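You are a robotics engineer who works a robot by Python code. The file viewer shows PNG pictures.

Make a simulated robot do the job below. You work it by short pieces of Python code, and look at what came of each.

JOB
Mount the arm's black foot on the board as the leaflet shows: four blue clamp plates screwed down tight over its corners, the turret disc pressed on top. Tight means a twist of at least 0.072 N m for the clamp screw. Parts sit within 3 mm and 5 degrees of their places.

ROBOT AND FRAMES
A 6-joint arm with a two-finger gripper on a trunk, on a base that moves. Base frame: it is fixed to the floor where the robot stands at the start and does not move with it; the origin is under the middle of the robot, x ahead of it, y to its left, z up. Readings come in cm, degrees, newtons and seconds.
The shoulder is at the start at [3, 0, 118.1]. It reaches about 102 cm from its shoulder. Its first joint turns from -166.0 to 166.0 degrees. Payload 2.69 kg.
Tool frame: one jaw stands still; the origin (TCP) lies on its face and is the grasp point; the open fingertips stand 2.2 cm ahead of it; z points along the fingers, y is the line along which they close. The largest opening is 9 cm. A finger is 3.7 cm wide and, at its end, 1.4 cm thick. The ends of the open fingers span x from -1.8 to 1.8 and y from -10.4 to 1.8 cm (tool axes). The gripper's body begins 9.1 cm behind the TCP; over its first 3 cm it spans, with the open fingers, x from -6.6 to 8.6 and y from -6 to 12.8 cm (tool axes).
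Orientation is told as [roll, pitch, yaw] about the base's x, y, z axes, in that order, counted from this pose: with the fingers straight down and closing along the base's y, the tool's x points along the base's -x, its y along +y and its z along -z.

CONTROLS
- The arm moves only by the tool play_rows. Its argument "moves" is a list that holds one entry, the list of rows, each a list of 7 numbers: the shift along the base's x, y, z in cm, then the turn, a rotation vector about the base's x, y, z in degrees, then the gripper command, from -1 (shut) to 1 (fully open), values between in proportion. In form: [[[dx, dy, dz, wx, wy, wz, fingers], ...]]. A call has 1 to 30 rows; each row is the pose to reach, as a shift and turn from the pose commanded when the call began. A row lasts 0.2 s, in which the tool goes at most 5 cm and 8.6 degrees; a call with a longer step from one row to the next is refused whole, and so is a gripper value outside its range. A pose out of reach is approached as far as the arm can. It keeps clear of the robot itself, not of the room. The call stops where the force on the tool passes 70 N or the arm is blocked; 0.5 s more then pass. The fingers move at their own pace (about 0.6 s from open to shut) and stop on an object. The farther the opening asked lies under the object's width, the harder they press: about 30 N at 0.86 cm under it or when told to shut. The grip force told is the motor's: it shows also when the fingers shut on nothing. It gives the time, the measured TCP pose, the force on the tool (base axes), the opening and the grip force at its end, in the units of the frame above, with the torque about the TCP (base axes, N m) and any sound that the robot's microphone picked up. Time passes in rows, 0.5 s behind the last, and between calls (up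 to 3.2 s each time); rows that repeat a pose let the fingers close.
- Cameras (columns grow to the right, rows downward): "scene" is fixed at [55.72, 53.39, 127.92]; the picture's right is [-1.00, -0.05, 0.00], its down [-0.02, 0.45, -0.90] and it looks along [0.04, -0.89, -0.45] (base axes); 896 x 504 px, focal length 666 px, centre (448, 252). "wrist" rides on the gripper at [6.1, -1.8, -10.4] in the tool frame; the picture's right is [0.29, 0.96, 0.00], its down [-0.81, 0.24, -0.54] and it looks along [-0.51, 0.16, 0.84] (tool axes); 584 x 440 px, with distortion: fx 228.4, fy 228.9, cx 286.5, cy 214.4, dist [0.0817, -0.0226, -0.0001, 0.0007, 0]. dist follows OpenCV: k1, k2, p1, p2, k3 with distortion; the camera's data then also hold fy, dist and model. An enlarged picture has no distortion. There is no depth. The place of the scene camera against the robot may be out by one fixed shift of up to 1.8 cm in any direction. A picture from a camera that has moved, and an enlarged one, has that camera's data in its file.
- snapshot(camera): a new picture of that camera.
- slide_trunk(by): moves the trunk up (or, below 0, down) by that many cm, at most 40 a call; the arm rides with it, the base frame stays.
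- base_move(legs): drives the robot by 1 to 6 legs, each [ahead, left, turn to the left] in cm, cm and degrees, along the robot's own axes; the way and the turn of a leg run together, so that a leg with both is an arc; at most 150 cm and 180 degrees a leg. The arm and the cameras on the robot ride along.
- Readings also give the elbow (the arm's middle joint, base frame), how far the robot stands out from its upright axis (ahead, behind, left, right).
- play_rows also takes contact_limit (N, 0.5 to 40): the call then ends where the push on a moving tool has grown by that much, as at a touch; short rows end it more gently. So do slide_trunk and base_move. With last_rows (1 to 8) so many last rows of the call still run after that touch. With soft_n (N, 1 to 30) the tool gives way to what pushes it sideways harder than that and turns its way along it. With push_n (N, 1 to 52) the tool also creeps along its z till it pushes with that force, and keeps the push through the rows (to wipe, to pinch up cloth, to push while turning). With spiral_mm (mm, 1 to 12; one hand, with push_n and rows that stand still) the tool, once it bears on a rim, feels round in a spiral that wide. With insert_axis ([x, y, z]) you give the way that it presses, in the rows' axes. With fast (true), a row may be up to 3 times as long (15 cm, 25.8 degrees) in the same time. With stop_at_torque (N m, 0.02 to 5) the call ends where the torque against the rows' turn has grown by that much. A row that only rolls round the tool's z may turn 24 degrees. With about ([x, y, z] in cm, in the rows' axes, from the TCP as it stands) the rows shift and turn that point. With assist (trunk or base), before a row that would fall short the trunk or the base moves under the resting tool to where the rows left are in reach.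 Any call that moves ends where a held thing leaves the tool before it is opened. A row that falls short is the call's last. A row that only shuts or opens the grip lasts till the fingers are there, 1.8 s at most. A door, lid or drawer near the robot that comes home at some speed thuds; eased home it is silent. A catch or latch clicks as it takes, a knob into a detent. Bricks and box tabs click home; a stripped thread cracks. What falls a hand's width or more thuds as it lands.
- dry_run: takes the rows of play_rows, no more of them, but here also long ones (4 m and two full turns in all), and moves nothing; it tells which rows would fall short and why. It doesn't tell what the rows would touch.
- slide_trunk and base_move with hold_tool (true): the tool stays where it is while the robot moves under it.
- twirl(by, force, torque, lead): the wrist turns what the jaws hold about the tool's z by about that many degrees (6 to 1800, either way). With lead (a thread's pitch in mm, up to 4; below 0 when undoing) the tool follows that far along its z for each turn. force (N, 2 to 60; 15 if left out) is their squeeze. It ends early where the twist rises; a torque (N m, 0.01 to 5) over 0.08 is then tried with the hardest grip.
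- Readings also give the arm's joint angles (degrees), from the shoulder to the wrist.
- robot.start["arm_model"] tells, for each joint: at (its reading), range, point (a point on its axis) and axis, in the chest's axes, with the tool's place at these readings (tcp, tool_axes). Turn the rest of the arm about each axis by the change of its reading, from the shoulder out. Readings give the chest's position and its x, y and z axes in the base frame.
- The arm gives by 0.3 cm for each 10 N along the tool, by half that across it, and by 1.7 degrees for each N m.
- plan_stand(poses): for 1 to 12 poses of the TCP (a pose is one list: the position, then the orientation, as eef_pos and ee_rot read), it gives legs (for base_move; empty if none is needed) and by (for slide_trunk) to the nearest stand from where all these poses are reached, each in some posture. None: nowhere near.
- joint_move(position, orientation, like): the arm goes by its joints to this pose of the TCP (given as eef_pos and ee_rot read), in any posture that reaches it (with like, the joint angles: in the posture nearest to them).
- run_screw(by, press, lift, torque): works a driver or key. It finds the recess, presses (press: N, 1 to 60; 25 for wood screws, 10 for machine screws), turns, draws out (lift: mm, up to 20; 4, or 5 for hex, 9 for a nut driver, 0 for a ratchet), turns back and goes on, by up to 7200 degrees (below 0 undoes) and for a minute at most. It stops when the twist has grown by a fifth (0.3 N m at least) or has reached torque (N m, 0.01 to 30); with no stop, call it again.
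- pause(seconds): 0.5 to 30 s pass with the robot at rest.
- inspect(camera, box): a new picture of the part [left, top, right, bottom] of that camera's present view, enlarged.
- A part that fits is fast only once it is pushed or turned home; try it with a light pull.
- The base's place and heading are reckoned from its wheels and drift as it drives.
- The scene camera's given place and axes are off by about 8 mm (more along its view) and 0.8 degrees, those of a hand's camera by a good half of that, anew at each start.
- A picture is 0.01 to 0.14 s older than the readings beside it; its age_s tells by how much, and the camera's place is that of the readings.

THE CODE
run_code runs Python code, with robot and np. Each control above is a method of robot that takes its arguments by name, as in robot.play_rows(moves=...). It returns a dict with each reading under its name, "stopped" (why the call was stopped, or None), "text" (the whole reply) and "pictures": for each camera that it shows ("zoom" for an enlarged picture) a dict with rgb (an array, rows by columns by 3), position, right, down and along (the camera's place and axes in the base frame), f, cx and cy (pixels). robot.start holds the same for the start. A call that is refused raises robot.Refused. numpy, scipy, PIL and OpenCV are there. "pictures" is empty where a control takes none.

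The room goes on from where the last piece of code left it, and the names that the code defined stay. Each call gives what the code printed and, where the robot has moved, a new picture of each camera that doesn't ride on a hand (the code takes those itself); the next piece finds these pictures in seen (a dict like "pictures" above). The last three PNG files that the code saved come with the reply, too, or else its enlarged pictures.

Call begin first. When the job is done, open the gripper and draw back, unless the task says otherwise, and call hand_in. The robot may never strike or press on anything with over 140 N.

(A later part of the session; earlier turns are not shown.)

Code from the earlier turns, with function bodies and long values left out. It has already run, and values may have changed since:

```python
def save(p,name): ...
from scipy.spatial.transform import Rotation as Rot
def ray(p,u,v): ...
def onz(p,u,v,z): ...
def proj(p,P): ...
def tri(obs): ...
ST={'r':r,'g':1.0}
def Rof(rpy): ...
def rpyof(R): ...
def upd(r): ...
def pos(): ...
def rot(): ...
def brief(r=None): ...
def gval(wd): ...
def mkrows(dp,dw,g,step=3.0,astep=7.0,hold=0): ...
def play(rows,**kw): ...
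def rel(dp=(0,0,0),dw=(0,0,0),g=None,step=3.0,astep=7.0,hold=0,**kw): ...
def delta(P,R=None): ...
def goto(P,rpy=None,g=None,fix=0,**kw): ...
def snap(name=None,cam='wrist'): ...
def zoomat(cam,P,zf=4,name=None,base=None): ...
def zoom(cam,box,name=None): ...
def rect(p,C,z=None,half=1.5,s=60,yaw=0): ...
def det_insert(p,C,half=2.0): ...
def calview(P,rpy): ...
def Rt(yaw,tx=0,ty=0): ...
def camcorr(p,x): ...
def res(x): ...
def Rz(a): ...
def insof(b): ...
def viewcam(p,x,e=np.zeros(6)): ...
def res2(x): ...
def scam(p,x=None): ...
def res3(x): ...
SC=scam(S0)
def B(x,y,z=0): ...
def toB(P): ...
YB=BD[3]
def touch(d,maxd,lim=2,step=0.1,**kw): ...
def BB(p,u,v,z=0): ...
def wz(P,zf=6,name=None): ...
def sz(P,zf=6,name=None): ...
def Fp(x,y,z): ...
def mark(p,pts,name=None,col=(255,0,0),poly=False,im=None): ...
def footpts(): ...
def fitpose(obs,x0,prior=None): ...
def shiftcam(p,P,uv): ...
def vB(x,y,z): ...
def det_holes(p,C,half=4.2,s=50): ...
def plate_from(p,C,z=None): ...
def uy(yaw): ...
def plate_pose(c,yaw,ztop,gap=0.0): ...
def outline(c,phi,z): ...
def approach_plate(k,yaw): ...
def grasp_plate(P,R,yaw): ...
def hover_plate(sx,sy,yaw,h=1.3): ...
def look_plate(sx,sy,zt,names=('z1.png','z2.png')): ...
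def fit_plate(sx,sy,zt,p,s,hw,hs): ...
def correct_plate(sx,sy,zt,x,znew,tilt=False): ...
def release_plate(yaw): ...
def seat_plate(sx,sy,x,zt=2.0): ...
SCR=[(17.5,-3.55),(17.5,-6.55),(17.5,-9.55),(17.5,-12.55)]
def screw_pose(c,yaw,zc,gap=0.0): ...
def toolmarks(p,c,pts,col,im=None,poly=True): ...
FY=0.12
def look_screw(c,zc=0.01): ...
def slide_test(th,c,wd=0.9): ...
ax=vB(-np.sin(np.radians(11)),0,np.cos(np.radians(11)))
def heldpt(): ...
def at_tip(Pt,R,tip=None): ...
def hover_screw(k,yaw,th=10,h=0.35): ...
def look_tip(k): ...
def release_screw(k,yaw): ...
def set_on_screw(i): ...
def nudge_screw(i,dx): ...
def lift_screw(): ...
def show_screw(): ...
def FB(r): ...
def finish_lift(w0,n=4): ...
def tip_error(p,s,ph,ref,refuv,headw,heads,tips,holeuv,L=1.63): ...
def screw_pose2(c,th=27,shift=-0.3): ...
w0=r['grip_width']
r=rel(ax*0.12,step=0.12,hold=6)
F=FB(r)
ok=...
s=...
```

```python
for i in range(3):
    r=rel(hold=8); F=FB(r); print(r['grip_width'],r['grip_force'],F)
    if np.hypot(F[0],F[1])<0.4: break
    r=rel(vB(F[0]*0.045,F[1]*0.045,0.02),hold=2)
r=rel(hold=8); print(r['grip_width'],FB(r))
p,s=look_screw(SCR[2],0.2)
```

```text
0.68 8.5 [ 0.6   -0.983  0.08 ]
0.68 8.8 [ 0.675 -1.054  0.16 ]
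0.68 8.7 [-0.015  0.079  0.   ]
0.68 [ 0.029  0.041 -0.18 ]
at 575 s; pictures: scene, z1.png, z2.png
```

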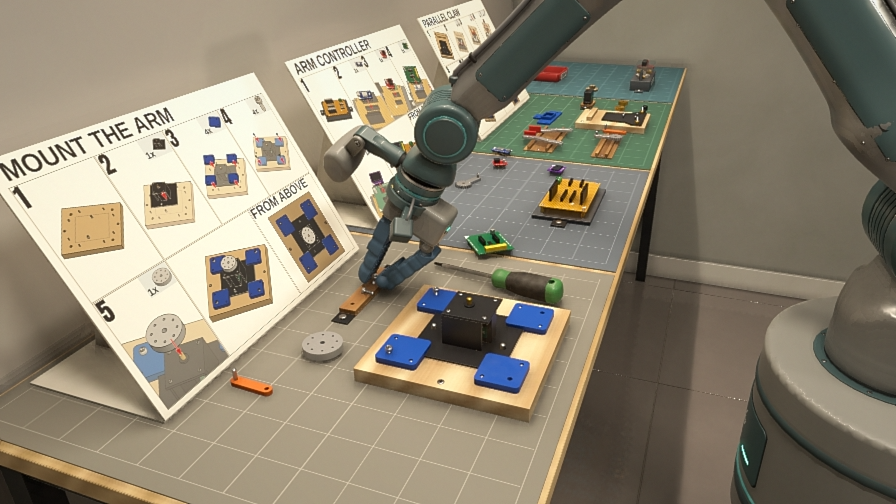

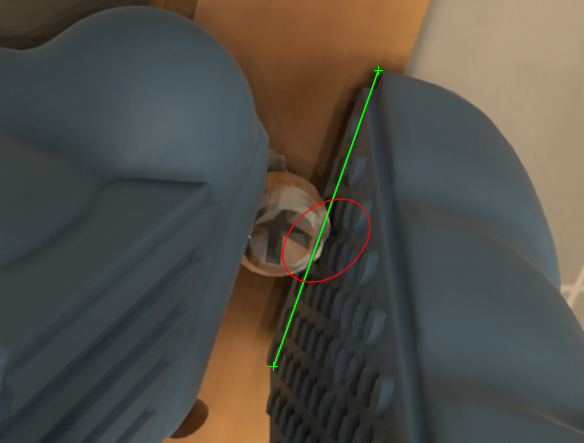

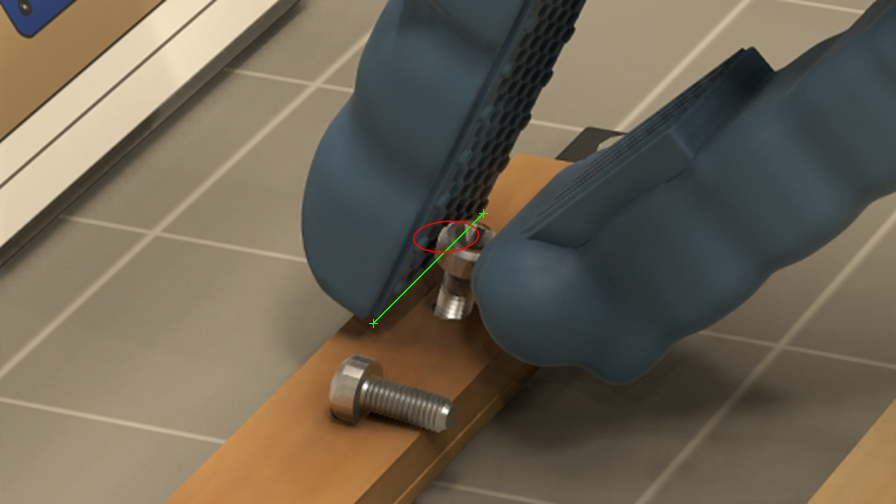

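```python
TIPS=np.array([0.4,-0.66,2.36])
if finish_lift(0.68,4): V=show_screw()
else: p,s=look_screw(SCR[2],0.4)
```

```text
0.68 8.6 [-0.11   0.374  0.26 ]
0.68 8.4 [-0.029 -0.009  0.09 ]
0.68 8.5 [-0.128 -0.188  0.11 ]
0.68 8.7 [-0.128 -0.125 -0.06 ]
t 583.5 p [70.36, -26.78, 85.55] r [27.5, 0.1, -107.7] F [-0.2, 0.0, 0.4] T [0.02, 0.0, 0.01] w 0.68 gf 8.4 | stop: None ['mean force: [-0.15, -0.15, -0.25]', "joints allow a turn about the tool's z of: [70.0, -270.0]"]
t 587.3 p [69.01, -7.52, 92.15] r [12.1, 24.8, -80.0] F [0.1, -0.8, -0.3] T [-0.02, -0.02, -0.05] w 0.68 gf 8.6 | stop: None ['mean force: [-0.27, 0.5, 0.11]', "joints allow a turn about the tool's z of: [110.0, -230.0]"]
[[444.745 116.366]
 [450.616 302.746]]
t 590.1 p [69.22, -7.9, 92.07] r [48.2, 13.3, -8.4] F [0.6, -0.3, 0.3] T [0.0, 0.01, -0.01] w 0.68 gf 8.6 | stop: None ['mean force: [-0.36, 0.01, 0.2]', "joints allow a turn about the tool's z of: [180.0, -150.0]"]
[[474.353 110.166]
 [480.605 294.124]]
at 590 s; pictures: scene, z1.png, z2.png, z3.png
```

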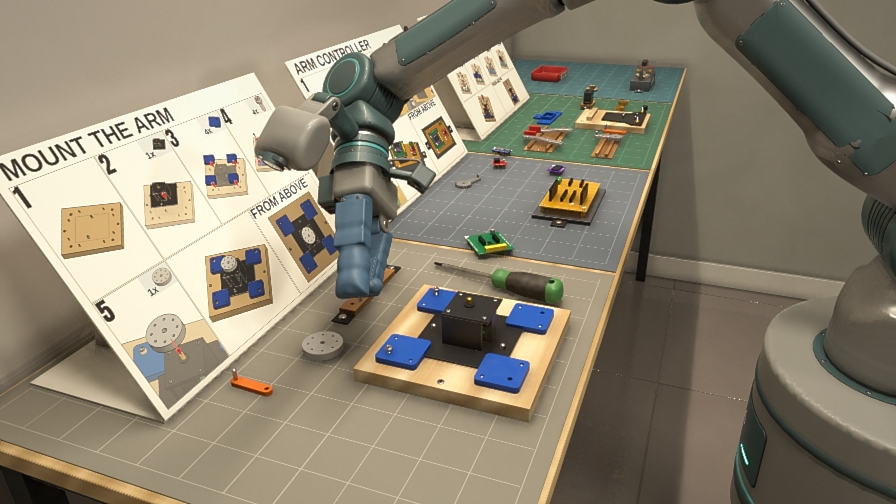

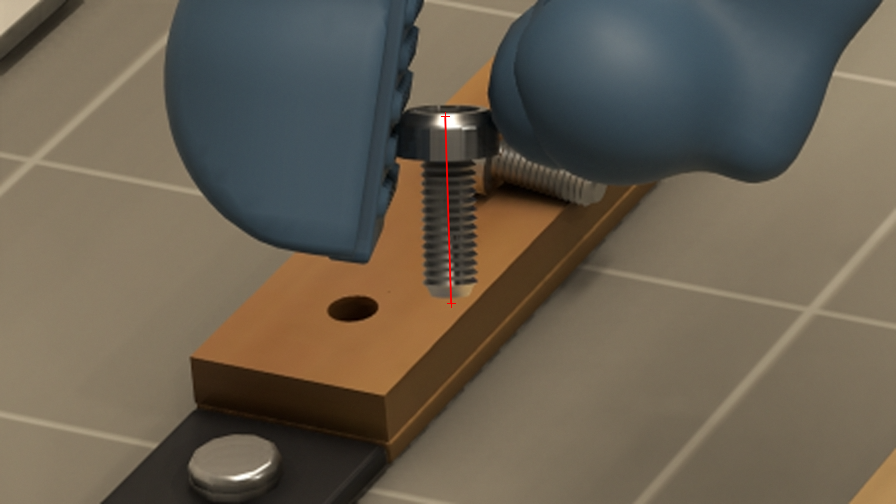

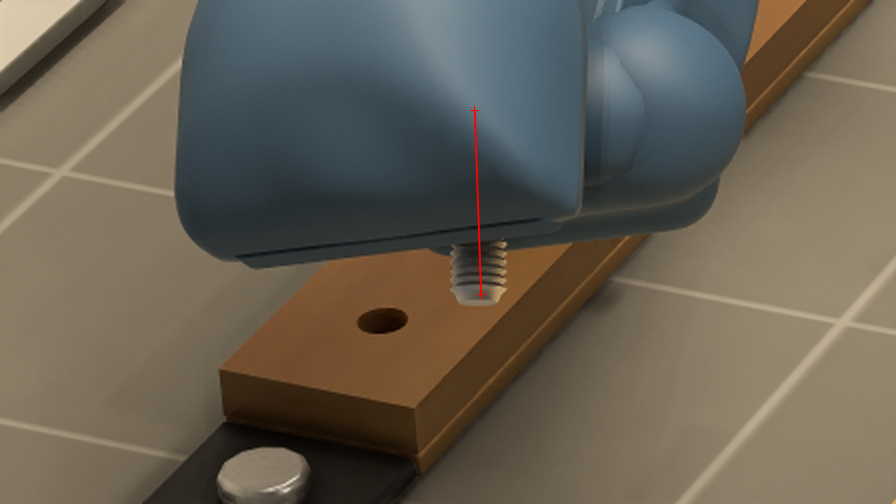

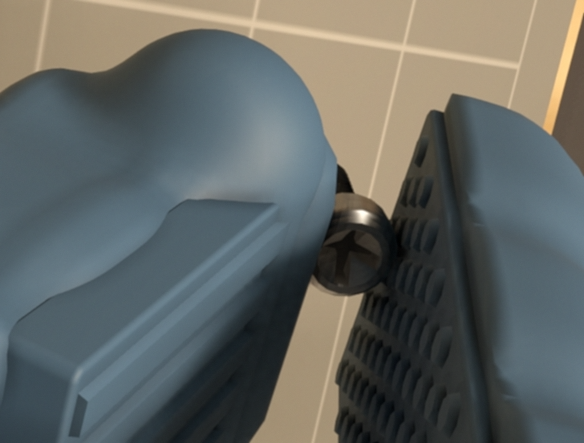

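```python
TIPS=np.array([0.42,-0.63,2.39])
k=(-1,-1)
s=sz(B(-5.8,-5.8,0.8),8); hs,_=det_holes(s,B(-5.8,-5.8,0.8)); print([(BB(s,*uv,0.8),d) for uv,d in hs])
R=Rt(YB-78,-9.5); r=goto(at_tip(B(4,2,9),R),R,step=2,astep=6)
R=hover_screw(k,-78,th=9.5,h=0.35); p,s=look_tip(k)
ph=wz(heldpt(),6,'z3.png')
```

```text
[(array([-7.54 , -4.064,  0.8  ]), 0.4978119659423828), (array([-7.041, -6.962,  0.8  ]), 0.6120571327209473), (array([-4.144, -7.459,  0.8  ]), 0.4970905113220215)]
t 595.9 p [48.68, -16.79, 92.25] r [9.6, -0.2, -96.0] F [0.8, -0.5, -0.3] T [-0.04, -0.01, 0.0] w 0.68 gf 8.7 | stop: None ["joints allow a turn about the tool's z of: [80.0, -260.0]"]
t 598.4 p [48.78, -17.08, 85.67] r [9.3, -0.2, -95.4] F [0.3, -0.7, -0.3] T [-0.01, 0.0, -0.01] w 0.68 gf 8.8 | stop: None ['mean force: [0.2, -0.07, -0.27]', "joints allow a turn about the tool's z of: [80.0, -260.0]"]
[-12.3, 9.4, 0.0, 130.8, -0.5, 30.2, 90.3]
tip by arm [ 0.028 -0.052  0.31 ]
hole px [451.233 288.294] tip px [451.192 254.5  ]
at 598 s; pictures: scene, z2.png, z1.png, z3.png
```

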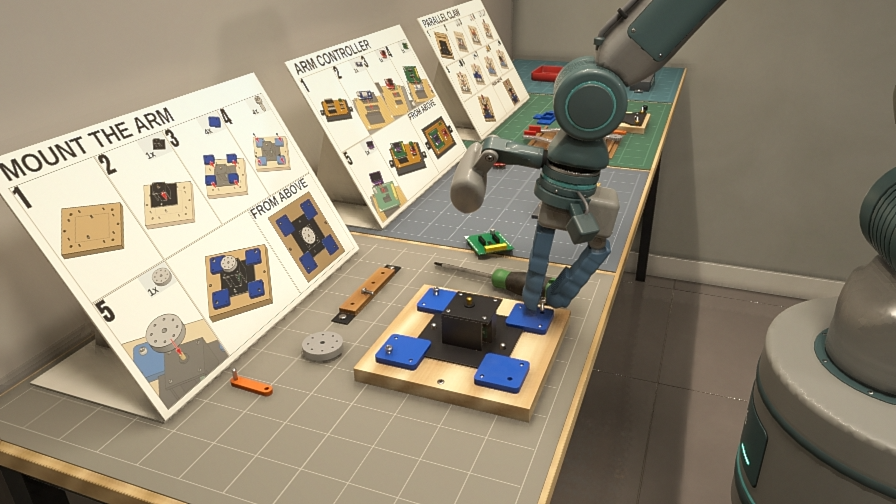

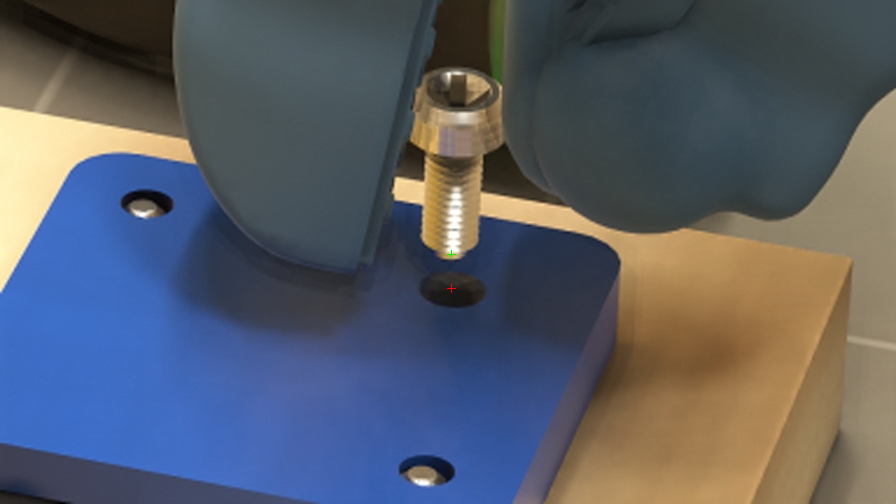

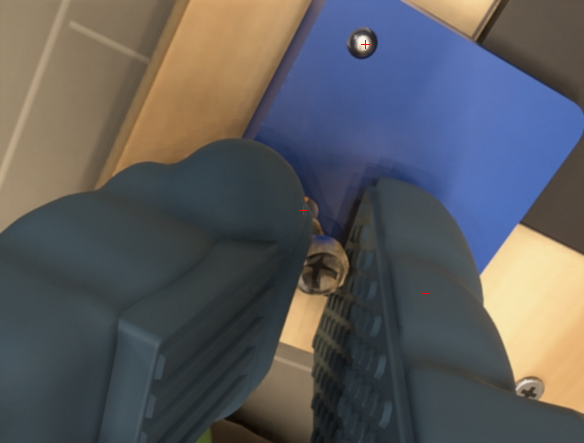

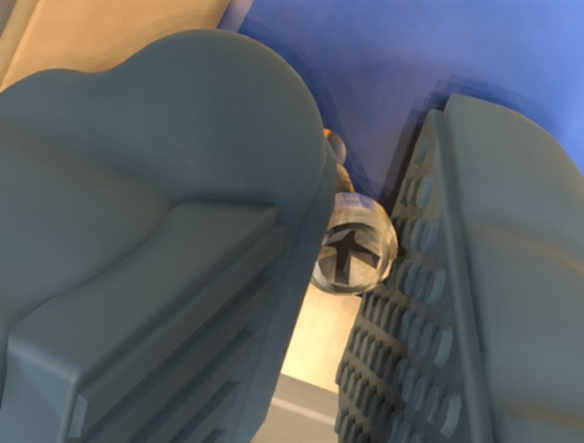

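```python
d=tip_error(p,s,ph,(-7.54,-4.064),(362.5,43),(349,260),(461,88),(449.5,248),(452.5,289.5))
if np.hypot(d[0],d[1])<0.15:
    if np.hypot(d[0],d[1])>0.04: r=rel(vB(-d[0]*0.8,-d[1]*0.8,-0.12),hold=2)
    p,s=look_tip(k); save(s,'z3.png'); z0=p['TP'][2]
    r=touch([0,0,-1],1.1,1.8,step=0.04); brief()
    p,s=look_tip(k); print('went',z0-p['TP'][2])
```

```text
head [-7.021 -6.974  2.824] [0.001, 0.001] tip [-6.995 -6.986  1.194] hole [-7.049 -6.953  0.8  ] tip-hole [ 0.054 -0.033  0.394]
tip by arm [ 0.058 -0.016  0.135]
hole px [451.233 288.294] tip px [445.848 273.054]
t 603.4 p [48.91, -17.02, 84.92] r [9.3, -0.2, -95.4] F [-0.2, 0.6, 0.4] T [0.02, 0.0, 0.02] w 0.68 gf 8.2 | stop: stopped in row 19: the force on the tool changed by as much as was asked; the commanded pose now lies on the row's line, as far along as the tool got ["joints allow a turn about the tool's z of: [80.0, -260.0]", "stopped in row 19: the force on the tool changed by as much as was asked; the commanded pose now lies on the row's line, as far along as the tool got"]
tip by arm [ 0.074 -0.    -0.455]
hole px [451.233 288.294] tip px [440.517 331.112]
went 0.5899999999999892
at 603 s; pictures: scene, z3.png, z2.png, z1.png
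```

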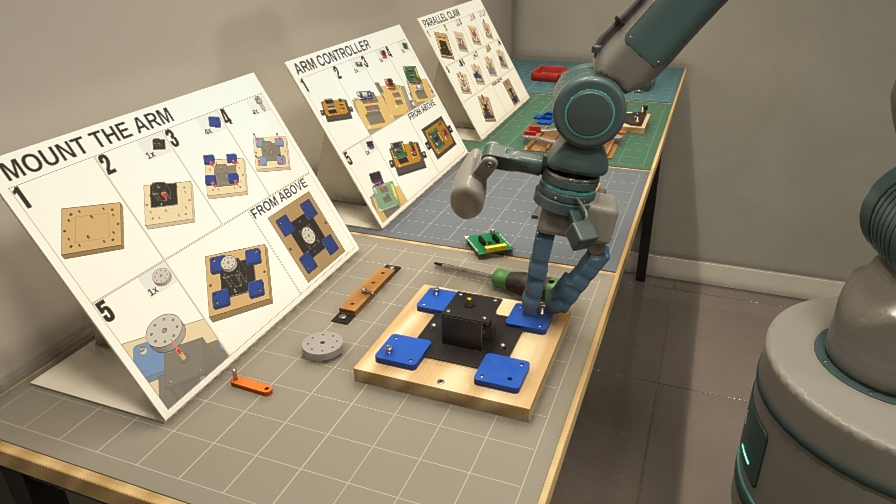

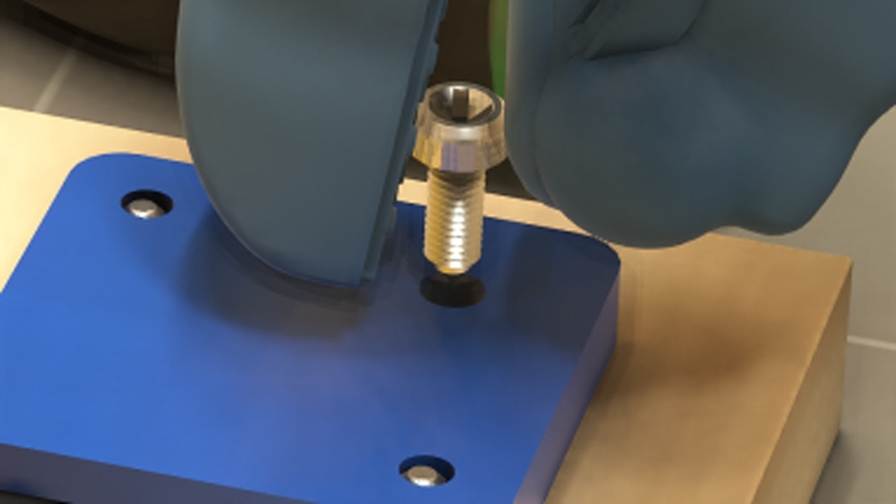

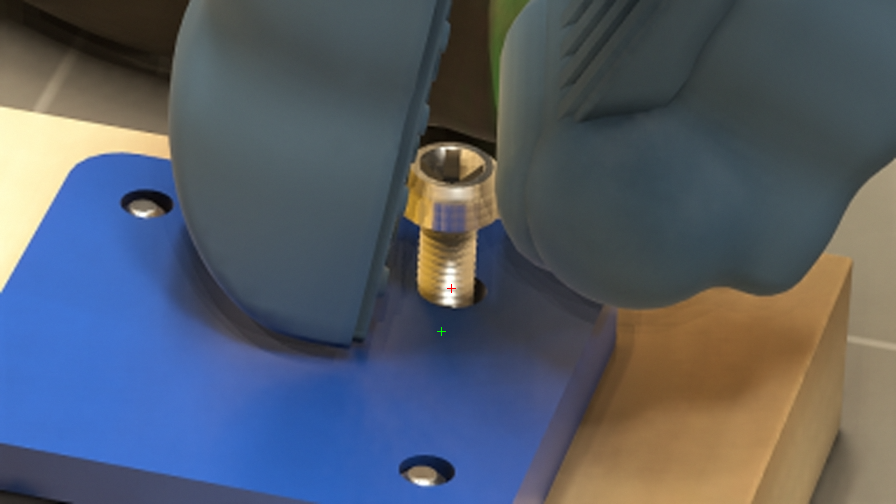

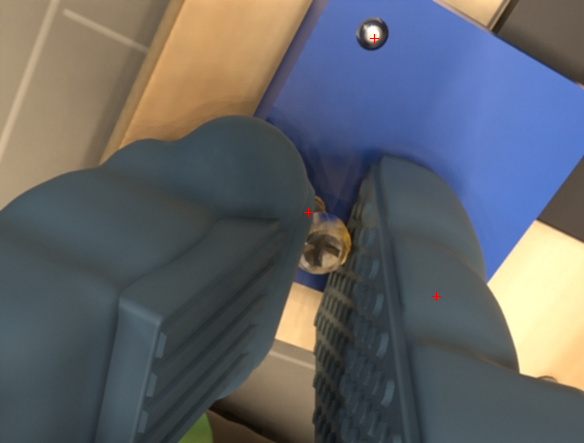

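```python
s=release_screw(k,-78); save(s,'z3.png')
r=rel([0,0,6],step=2)
r=goto(B(12,-6,10),Rt(YB-40,0),g=1.0); r=goto(B(20,-3,7),Rt(YB),hold=2); brief()
Wl=wz(B(17,-6.5,-0.6),6,'z1.png')
r=goto(B(8,-25,13),Rt(YB),hold=1)
Ly=sz(B(17,-6.5,-0.6),14,'z2.png')
```

```text
t 604.8 p [48.9, -17.02, 84.92] r [9.2, -0.2, -95.4] F [1.1, 1.1, 0.3] T [0.02, 0.0, 0.05] w 1.31 gf 0.0 | stop: None ['mean force: [0.14, 0.18, 0.73]', "joints allow a turn about the tool's z of: [80.0, -260.0]"]
t 607.2 p [49.2, -17.02, 87.73] r [9.3, -0.2, -95.4] F [-0.5, -0.3, 0.1] T [-0.03, -0.07, -0.01] w 1.31 gf 0.1 | stop: None ["joints allow a turn about the tool's z of: [80.0, -260.0]"]
t 612.1 p [75.56, -21.18, 89.33] r [0.0, -0.3, -17.7] F [0.1, 0.1, 0.5] T [-0.01, -0.02, 0.01] w 8.97 gf 0.1 | stop: None ['mean force: [0.28, -0.19, -0.12]', "joints allow a turn about the tool's z of: [160.0, -180.0]"]
at 615 s; pictures: scene, z3.png, z1.png, z2.png
```

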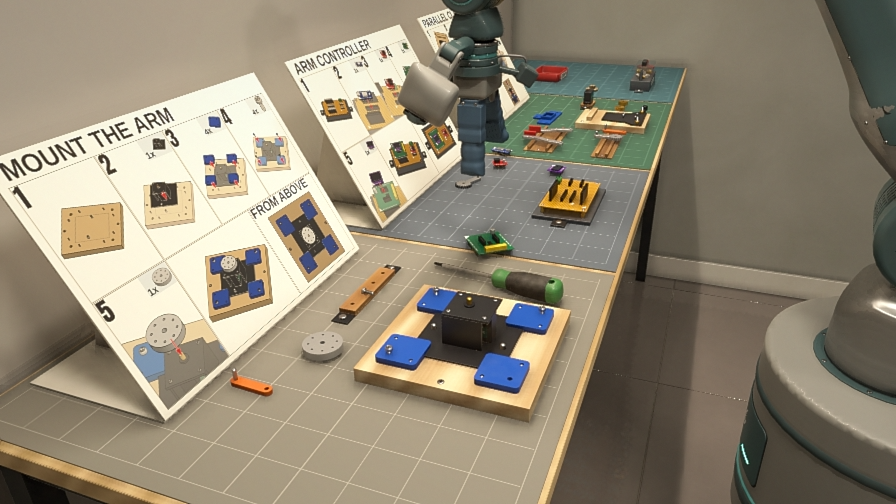

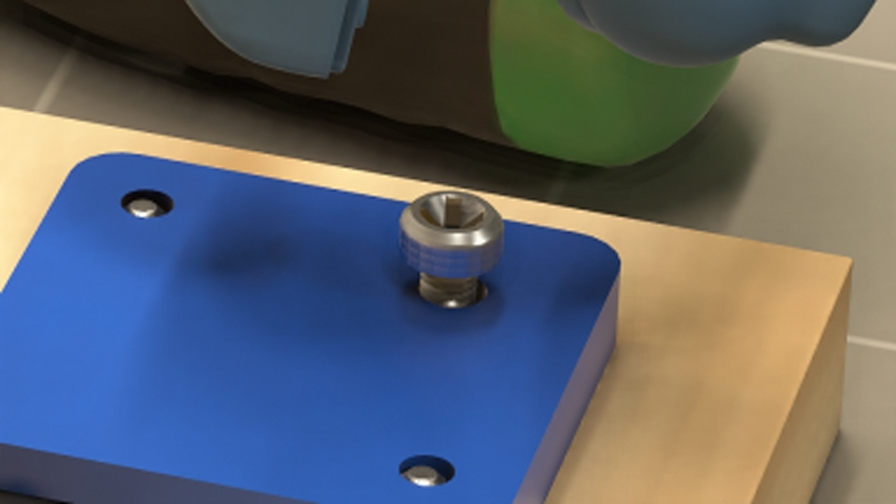

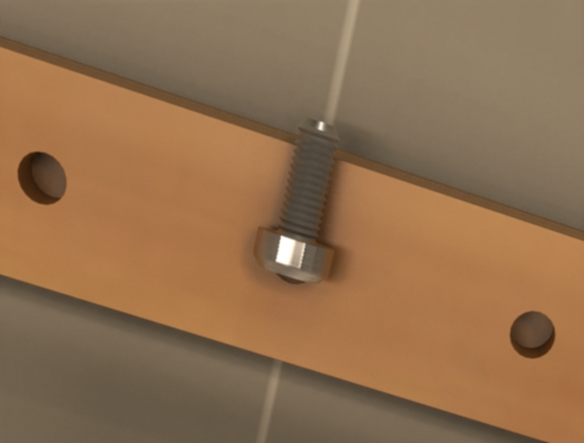

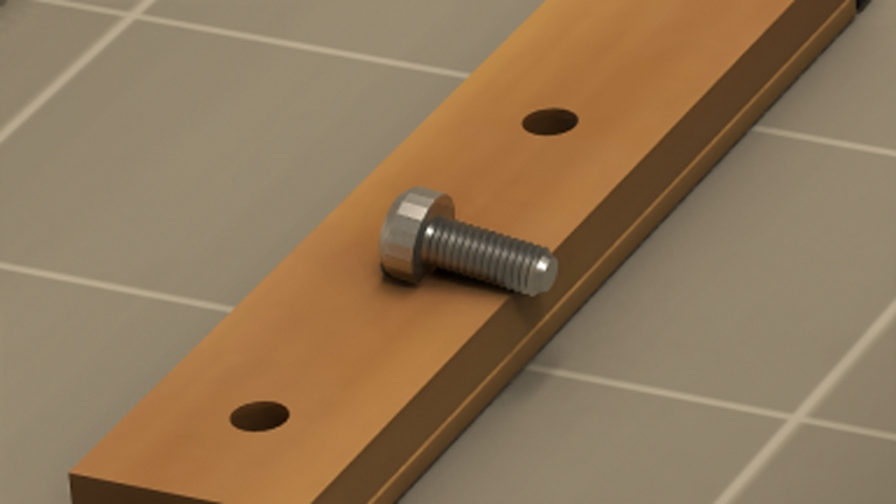

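```python
Xh,e1=tri([(Wl,293,257),(Ly,417,235)]); Xt,e2=tri([(Wl,320,125),(Ly,545,273)]); print(toB(Xh),e1,toB(Xt),e2)
def Rh(yaw=0,pitch=0,roll=0):
    """level hand: z along board heading yaw, x up; pitch>0 points the fingers down"""
    M=np.array([[0,0,1],[0,-1,0],[1,0,0]],float)
    return Rz(YB+yaw)@Rot.from_euler('y',pitch,degrees=True).as_matrix()@M@Rot.from_euler('z',roll,degrees=True).as_matrix()
def dry(P,R,show=True):
    dp,dw=delta(P,R); d=robot.dry_run(moves=[[list(map(float,np.r_[dp,dw,ST['g']]))]]); 
    if show: print(d['text'])
    return d
TL=np.array([-2.7,-0.33,0.75])
for yw in (0,10):
    R=Rh(yw,0); P=B(-7,7,0.8)-R@TL
    print(yw,P,rpyof(R)); dry(P,R)
    print(robot.plan_stand(poses=[list(map(float,np.r_[P,rpyof(R)]))])['text'])
R=Rh(-9,3); P=B(-3.5,-15,0.2); dry(P,R); print(robot.plan_stand(poses=[list(map(float,np.r_[P,rpyof(R)]))])['text'])
print(toB(ST['r']['chest position']))
```

```text
[17.474 -6.518 -0.588] [0.097, 0.097] [16.081 -6.527 -0.754] [0.067, 0.067]
solution.py:74: UserWarning: Gimbal lock detected. Setting third angle to zero since it is not possible to uniquely determine all angles.
0 [52.052 -3.395 85.672] [-162.153   90.       0.   ]
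would fall short: row 1 (row 1: joint 3 at its end (1 is at the shoulder); short by 14.1 cm and 69.0 degrees; the last pose is in reach with the trunk moved by 5.0 cm; with assist the robot looks for a place from which the rows are in reach)
legs: []
by: 10.0
10 [52.079 -3.535 85.672] [-172.153   90.       0.   ]
would fall short: row 1 (row 1: joint 3 at its end (1 is at the shoulder); short by 12.4 cm and 58.0 degrees; the last pose is in reach with the trunk moved by 10.0 cm; with assist the robot looks for a place from which the rows are in reach)
legs: []
by: 10.0
would fall short: row 1 (row 1: joint 3 at its end (1 is at the shoulder); short by 4.3 cm and 38.0 degrees; the last pose is in reach with the trunk moved by 40.0 cm; with assist the robot looks for a place from which the rows are in reach)
legs: [[-7.5, 0.0, 0.0]]
by: 0.0
[-50.152 -16.106  13.958]
at 615 s; pictures: scene
```

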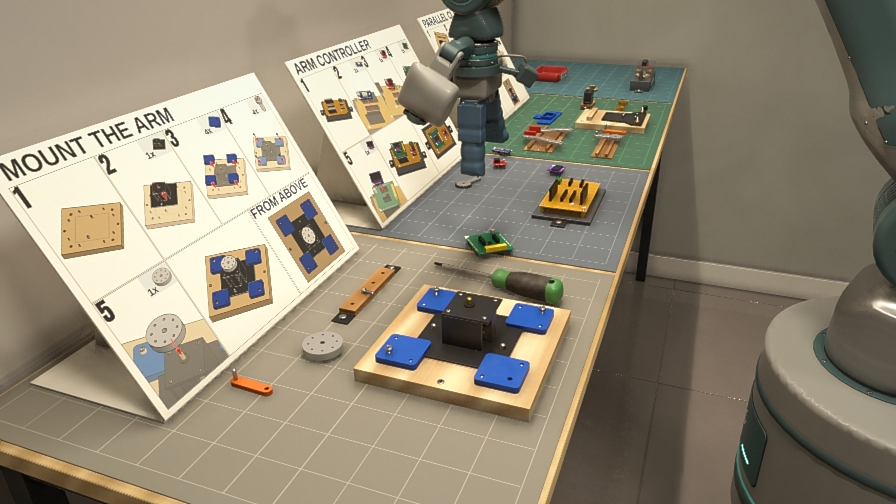

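```python
H=np.array([17.5,-6.54]); ZR=-0.96
Rp=Rt(YB+135); CORN=np.array([1.8,FY,1.98])
def cpose(c,h): return B(H[0]+c[0],H[1]+c[1],ZR+h)-Rp@CORN
r=goto(B(10,-12,12),Rt(YB+70),g=gval(3.0)); r=goto(cpose((-0.9,-1.4),8),Rp); brief()
r=goto(cpose((-0.9,-1.4),1.3),Rp,step=1.5,hold=1)
p=wz(B(*H,-0.6),5); r=rel(cpose((-0.9,-1.4),0.5)-p['TP'],step=0.2,contact_limit=2.5); brief()
def look_lying(c=None,zf=12):
    c=H if c is None else c
    p=wz(B(c[0]-0.3,c[1],-0.6),5,'z1.png'); s=sz(B(c[0]-0.3,c[1],-0.4),zf,'z2.png'); return p,s
p,s=look_lying(); print(toB(p['TP']+p['TR']@CORN)-np.r_[H,ZR])
```

```text
t 620.9 p [69.82, -23.02, 91.07] r [0.1, -0.1, 117.5] F [0.5, 0.2, -0.1] T [0.0, -0.03, 0.0] w 2.96 gf 0.0 | stop: None ["joints allow a turn about the tool's z of: [300.0, -40.0]"]
t 623.8 p [70.1, -23.01, 83.74] r [0.2, -0.1, 116.8] F [-0.4, 0.3, -0.4] T [0.0, -0.01, 0.0] w 2.96 gf 0.0 | stop: None ["joints allow a turn about the tool's z of: [290.0, -40.0]"]
[-0.979 -1.405  0.519]
at 624 s; pictures: scene, z1.png, z2.png
```

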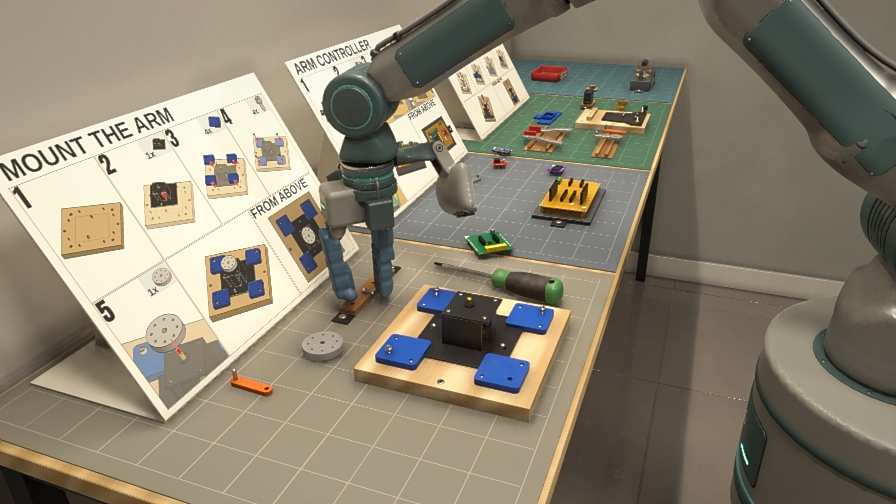

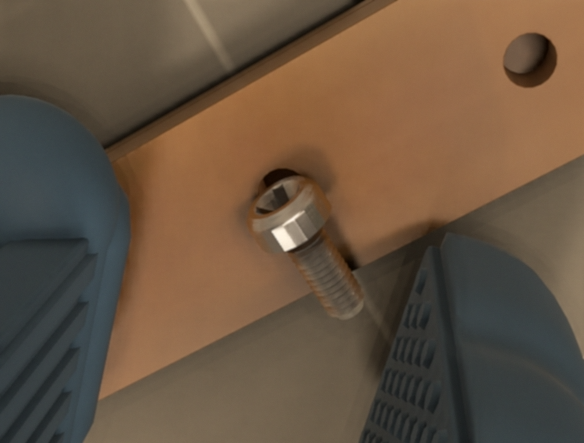

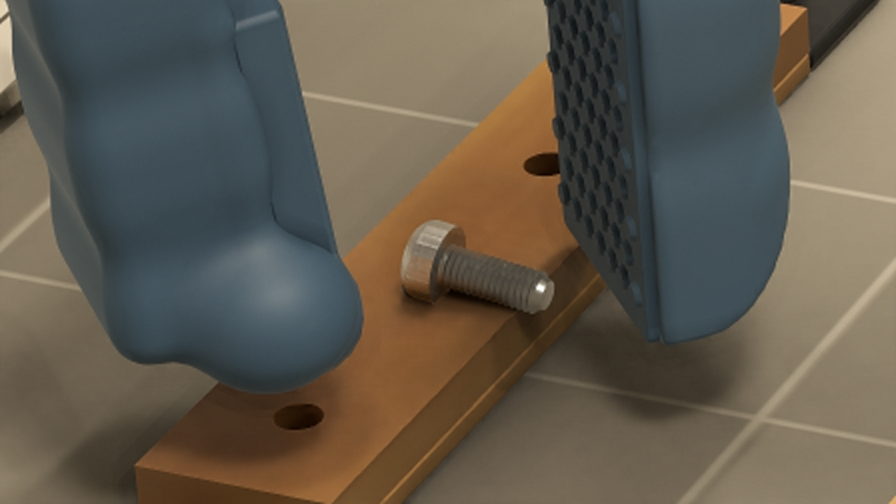

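```python
CC=np.array([-0.98,-1.40])
def cmove(path,dz=0):
    global CC
    rows=[];cur=CC.copy()
    for q in path:
        q=np.array(q,float); n=max(1,int(np.ceil(np.linalg.norm(q-cur)/0.1)))
        for j in range(n): rows.append(list(vB(*(cur+(q-cur)*(j+1)/n-CC),0))+[0,0,0,ST['g']])
        cur=q
    r=play(rows,contact_limit=2.5); CC=cur; brief(); return r
r=rel([0,0,-0.38],step=0.08,contact_limit=2); brief()
r=cmove([(-0.95,-0.3),(-0.95,0.2)])
p,s=look_lying(); print(toB(p['TP']+p['TR']@CORN)-np.r_[H,ZR])
```

```text
t 625.0 p [70.14, -23.03, 83.49] r [0.2, -0.1, 116.8] F [0.4, 0.1, 0.5] T [0.0, 0.02, 0.01] w 2.96 gf 0.0 | stop: None ["joints allow a turn about the tool's z of: [290.0, -40.0]"]
t 629.0 p [70.61, -21.58, 83.38] r [0.2, -0.1, 116.8] F [-0.4, 0.2, 0.9] T [-0.05, -0.03, -0.03] w 2.96 gf 0.0 | stop: None ["joints allow a turn about the tool's z of: [290.0, -40.0]"]
[-0.882  0.202  0.219]
at 629 s; pictures: scene, z1.png, z2.png
```

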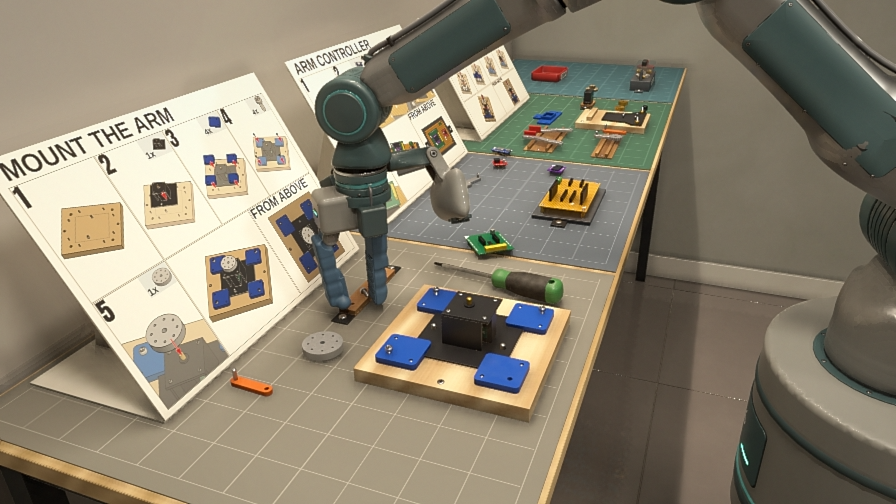

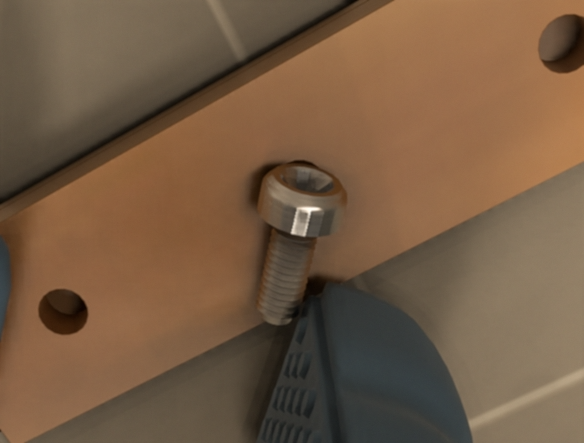

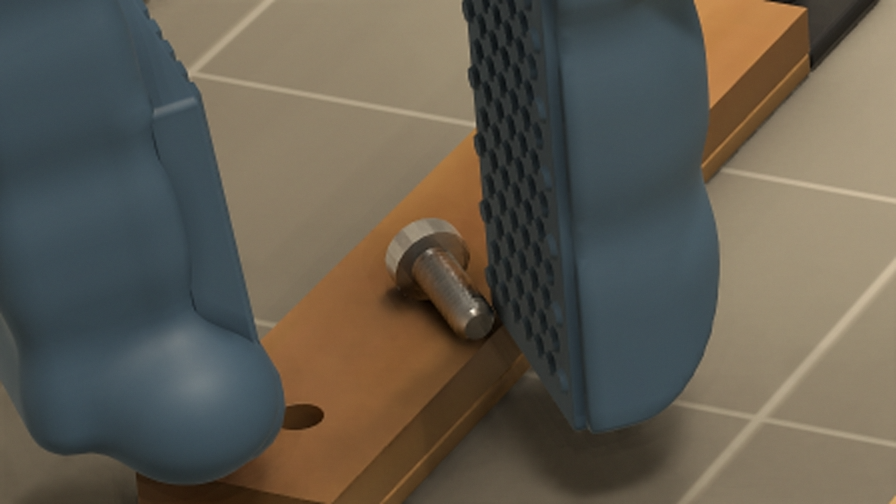

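```python
r=cmove([(0.88*np.cos(a),0.88*np.sin(a)) for a in np.radians([160,150,140,130,120,112])])
p,s=look_lying(); print(toB(p['TP']+p['TR']@CORN)-np.r_[H,ZR])
```

```text
t 631.9 p [71.46, -21.1, 83.4] r [0.2, -0.1, 116.8] F [0.1, -0.2, -0.1] T [0.0, 0.03, -0.03] w 2.96 gf 0.1 | stop: None ["joints allow a turn about the tool's z of: [290.0, -40.0]"]
[-0.29   0.876  0.239]
at 632 s; pictures: scene, z1.png, z2.png
```

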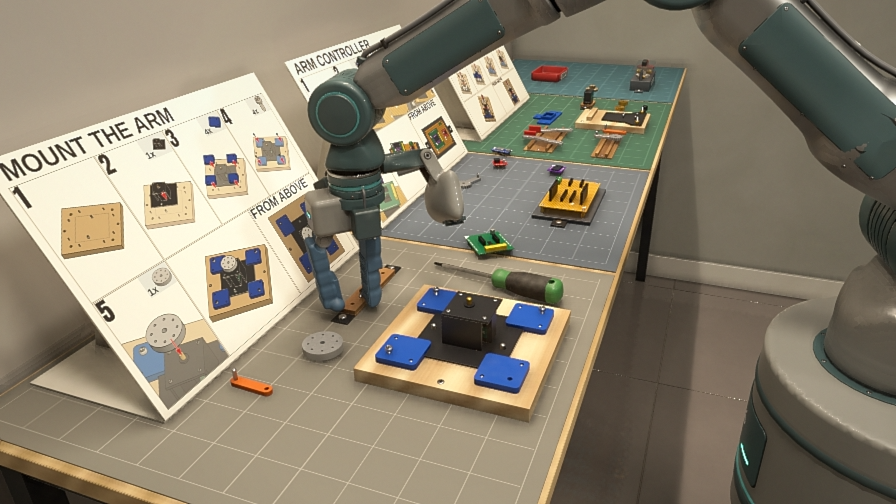

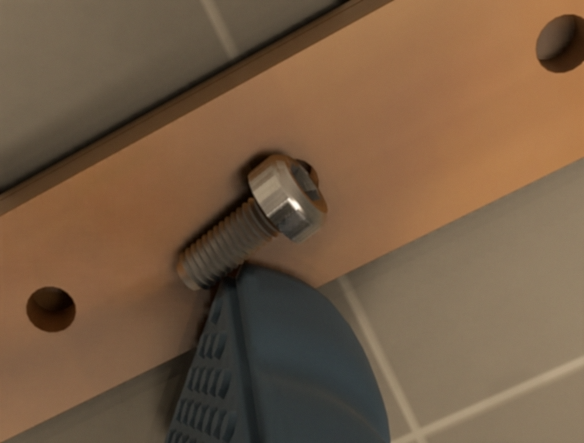

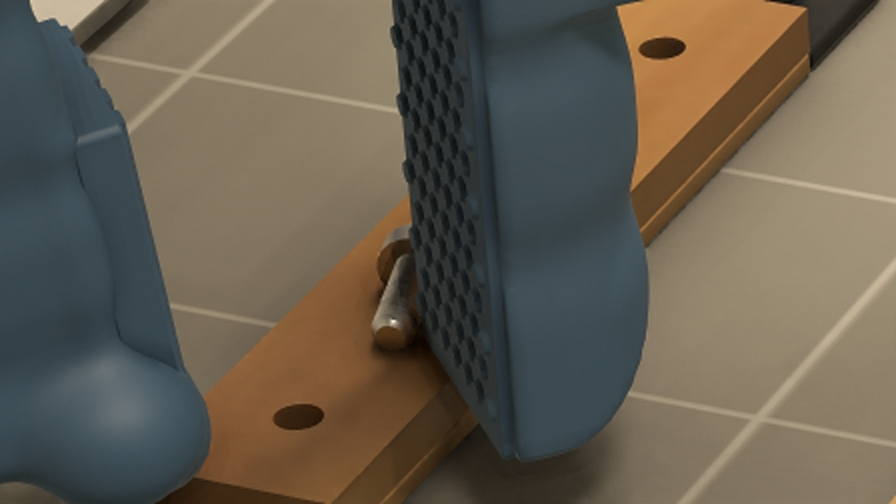

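```python
O,d=ray(SC,254,73); Ob=toB(O); db=Rz(YB).T@d; print('leaflet top',Ob+db*(-19.1-Ob[1])/db[1])
print('head',BB(p,288,197,-0.58),'tip',BB(p,187,273,-0.74),'holes',BB(p,51,309,ZR),BB(p,562,43,ZR))
r=rel(vB(-0.3,-0.1,0.05),step=0.1); r=rel([0,0,2.0],step=0.5)
Rp=Rt(YB+168); CORN=np.array([0,FY,1.98])
r=goto(cpose((-0.3,-0.75),2.2),Rp,hold=1); brief()
p=wz(B(*H,-0.6),5); r=rel(cpose((-0.3,-0.75),0.25)-p['TP']+rot()@CORN*0,step=0.2,contact_limit=2.5); brief()
p,s=look_lying((17.8,-6.0)); print(toB(p['TP']+p['TR']@CORN)-np.r_[H,ZR])
```

```text
leaflet top [ 39.712 -19.1    24.599]
head [17.534 -6.429 -0.58 ] tip [17.233 -5.083 -0.74 ] holes [17.507 -3.486 -0.96 ] [17.518 -9.5   -0.96 ]
t 635.8 p [71.81, -24.36, 85.26] r [-0.4, -0.4, 150.2] F [0.2, -0.5, 0.5] T [0.01, 0.03, 0.0] w 2.96 gf 0.0 | stop: None ["joints allow a turn about the tool's z of: [330.0, -10.0]"]
t 638.4 p [71.57, -24.26, 83.51] r [-0.4, -0.4, 150.2] F [0.3, 0.4, -0.4] T [0.0, -0.01, -0.01] w 2.96 gf 0.0 | stop: None ["joints allow a turn about the tool's z of: [330.0, -10.0]"]
[-0.323 -0.834  0.257]
at 638 s; pictures: scene, z1.png, z2.png
```

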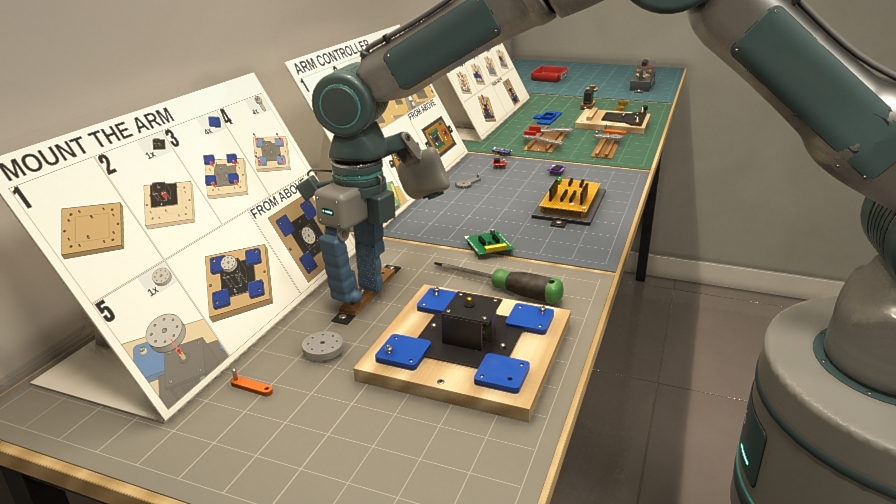

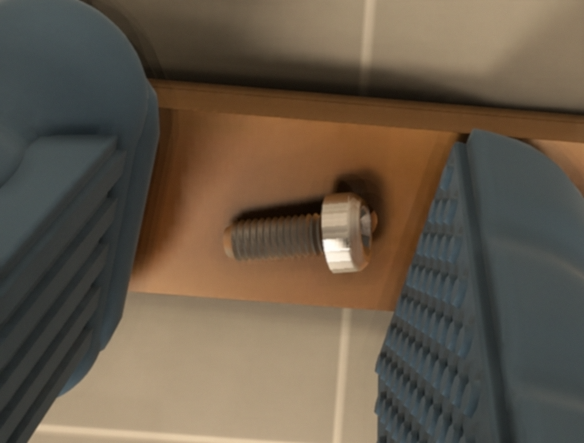

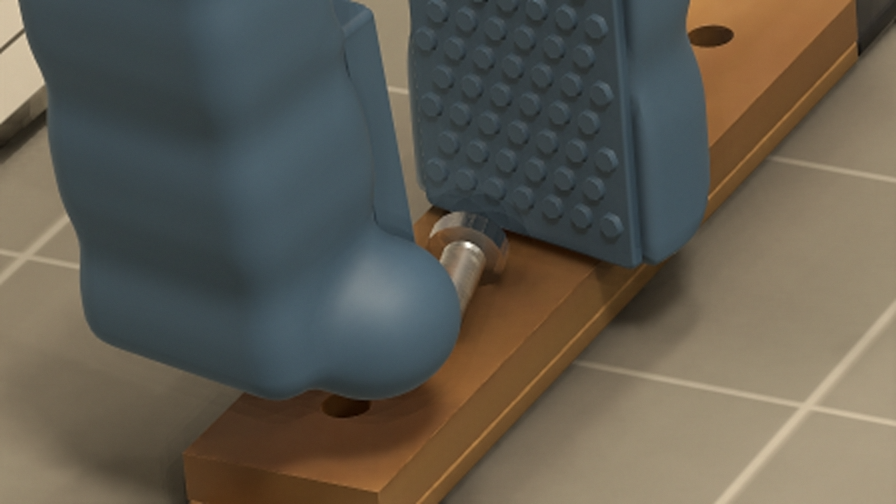

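```python
CC=np.array([-0.32,-0.83])
r=cmove([(-0.34,-0.1),(-0.42,0.42)])
p,s=look_lying((17.8,-5.6))
```

```text
t 640.9 p [71.79, -23.59, 83.39] r [-0.4, -0.4, 150.2] F [0.2, -1.0, 0.3] T [0.02, -0.01, 0.01] w 2.96 gf 0.1 | stop: stopped in row 10: the force on the tool changed by as much as was asked; the commanded pose now lies on the row's line, as far along as the tool got ["joints allow a turn about the tool's z of: [330.0, -10.0]", "stopped in row 10: the force on the tool changed by as much as was asked; the commanded pose now lies on the row's line, as far along as the tool got"]
at 641 s; pictures: scene, z1.png, z2.png
```

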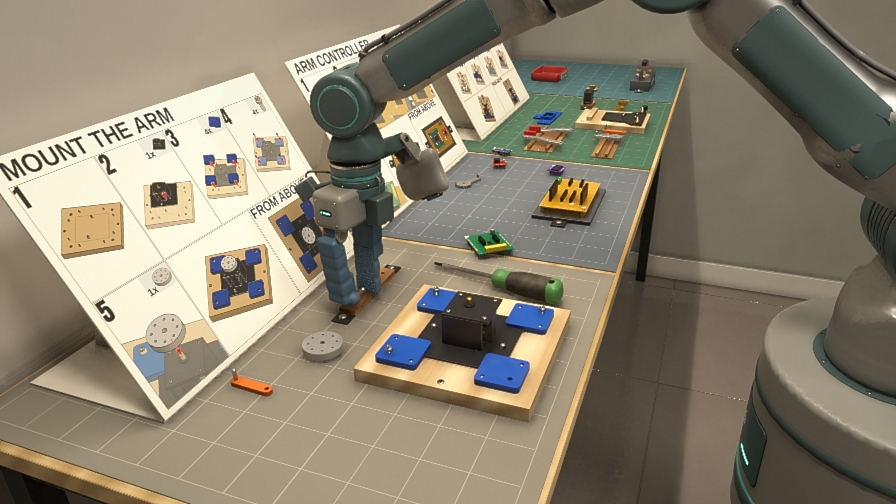

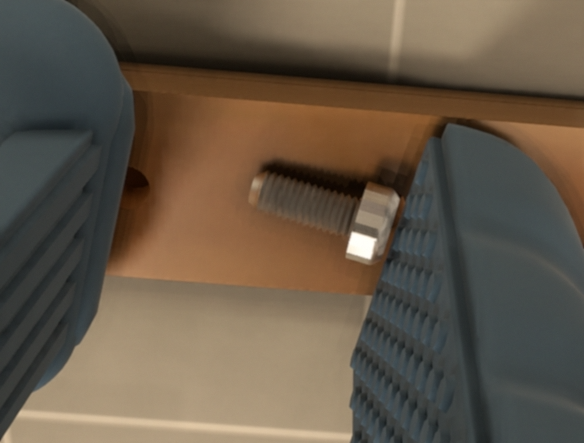

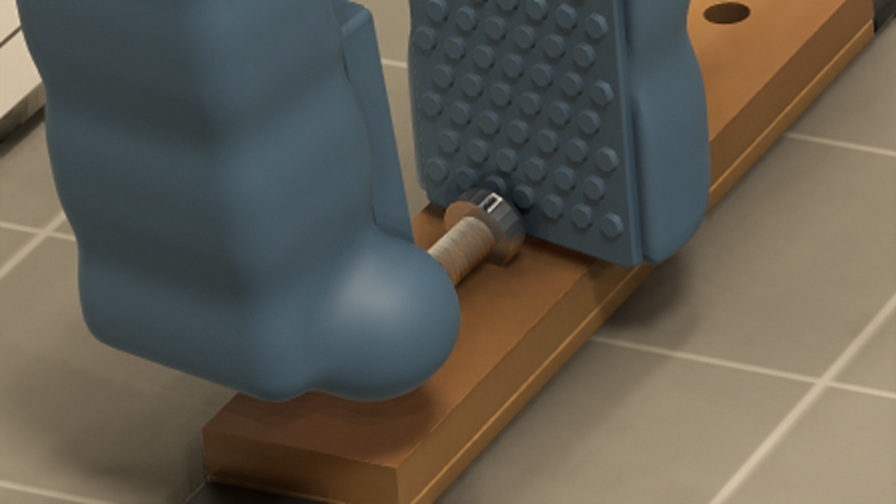

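```python
r=rel(vB(0,0.2,0.24),step=0.04,contact_limit=3); brief()
r=rel(vB(0,0.12,0.0),step=0.04,contact_limit=2.5); brief()
p,s=look_lying((17.8,-5.6)); print(toB(p['TP']+p['TR']@CORN)-np.r_[H,ZR])
```

```text
t 642.7 p [71.72, -23.3, 83.71] r [-0.4, -0.4, 150.2] F [-0.2, 0.3, -0.3] T [-0.02, 0.01, 0.01] w 2.96 gf 0.1 | stop: None ["joints allow a turn about the tool's z of: [330.0, -10.0]"]
t 643.5 p [71.71, -23.31, 83.7] r [-0.4, -0.4, 150.2] F [0.1, -0.1, 0.4] T [-0.02, 0.02, -0.01] w 2.96 gf 0.1 | stop: None ["joints allow a turn about the tool's z of: [330.0, -10.0]"]
[-0.441  0.105  0.532]
at 644 s; pictures: scene, z1.png, z2.png
```

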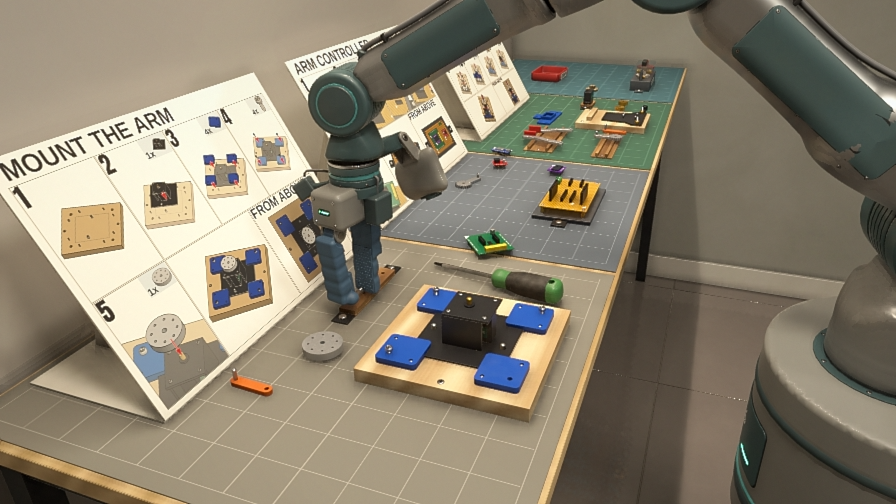

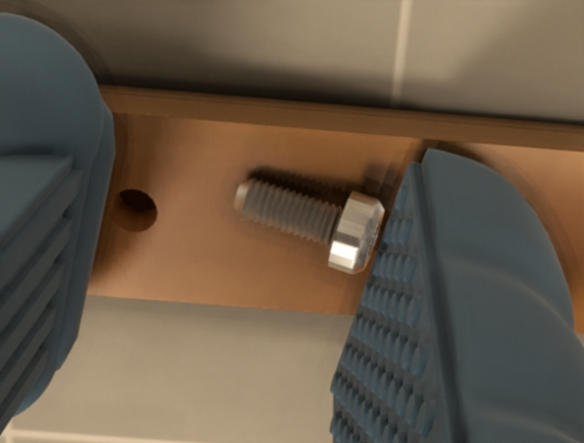

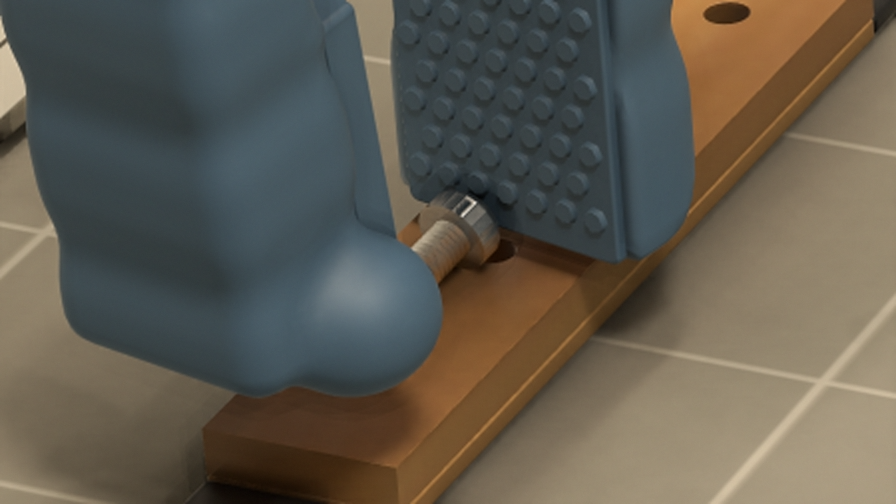

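```python
r=rel(vB(0,-0.12,0),step=0.06); r=rel([0,0,-0.3],step=0.08,contact_limit=2.5)
r=rel(vB(-0.05,0.42,0.05),step=0.05,contact_limit=2.5); brief()
r=rel(vB(0,-0.3,0.1),step=0.1); r=rel([0,0,2.2],step=0.5)
Rp=Rt(YB+90)
def capc(gap): return np.array([0,FY-gap-0.9,0.33+0.37*(gap-0.82)-0.056*(gap-0.82)**2])
def cappose(c,h,gap,R): return B(c[0],c[1],ZR+h)-R@capc(gap)
r=goto(cappose((19.35,-5.3),3.4,2.3,Rp),Rp,g=gval(2.3),hold=2); brief()
p,s=look_lying((17.8,-5.4))
```

```text
t 647.6 p [71.95, -23.0, 83.58] r [-0.4, -0.4, 150.2] F [0.4, 0.2, -0.5] T [-0.01, 0.03, 0.01] w 2.96 gf 0.0 | stop: None ["joints allow a turn about the tool's z of: [330.0, -10.0]"]
t 652.8 p [71.32, -22.12, 85.33] r [0.3, 0.3, 72.0] F [0.5, -0.2, -0.7] T [-0.01, -0.02, -0.02] w 2.29 gf 0.0 | stop: None ['mean force: [0.39, -0.12, -0.1]', "joints allow a turn about the tool's z of: [250.0, -90.0]"]
at 653 s; pictures: scene, z1.png, z2.png
```

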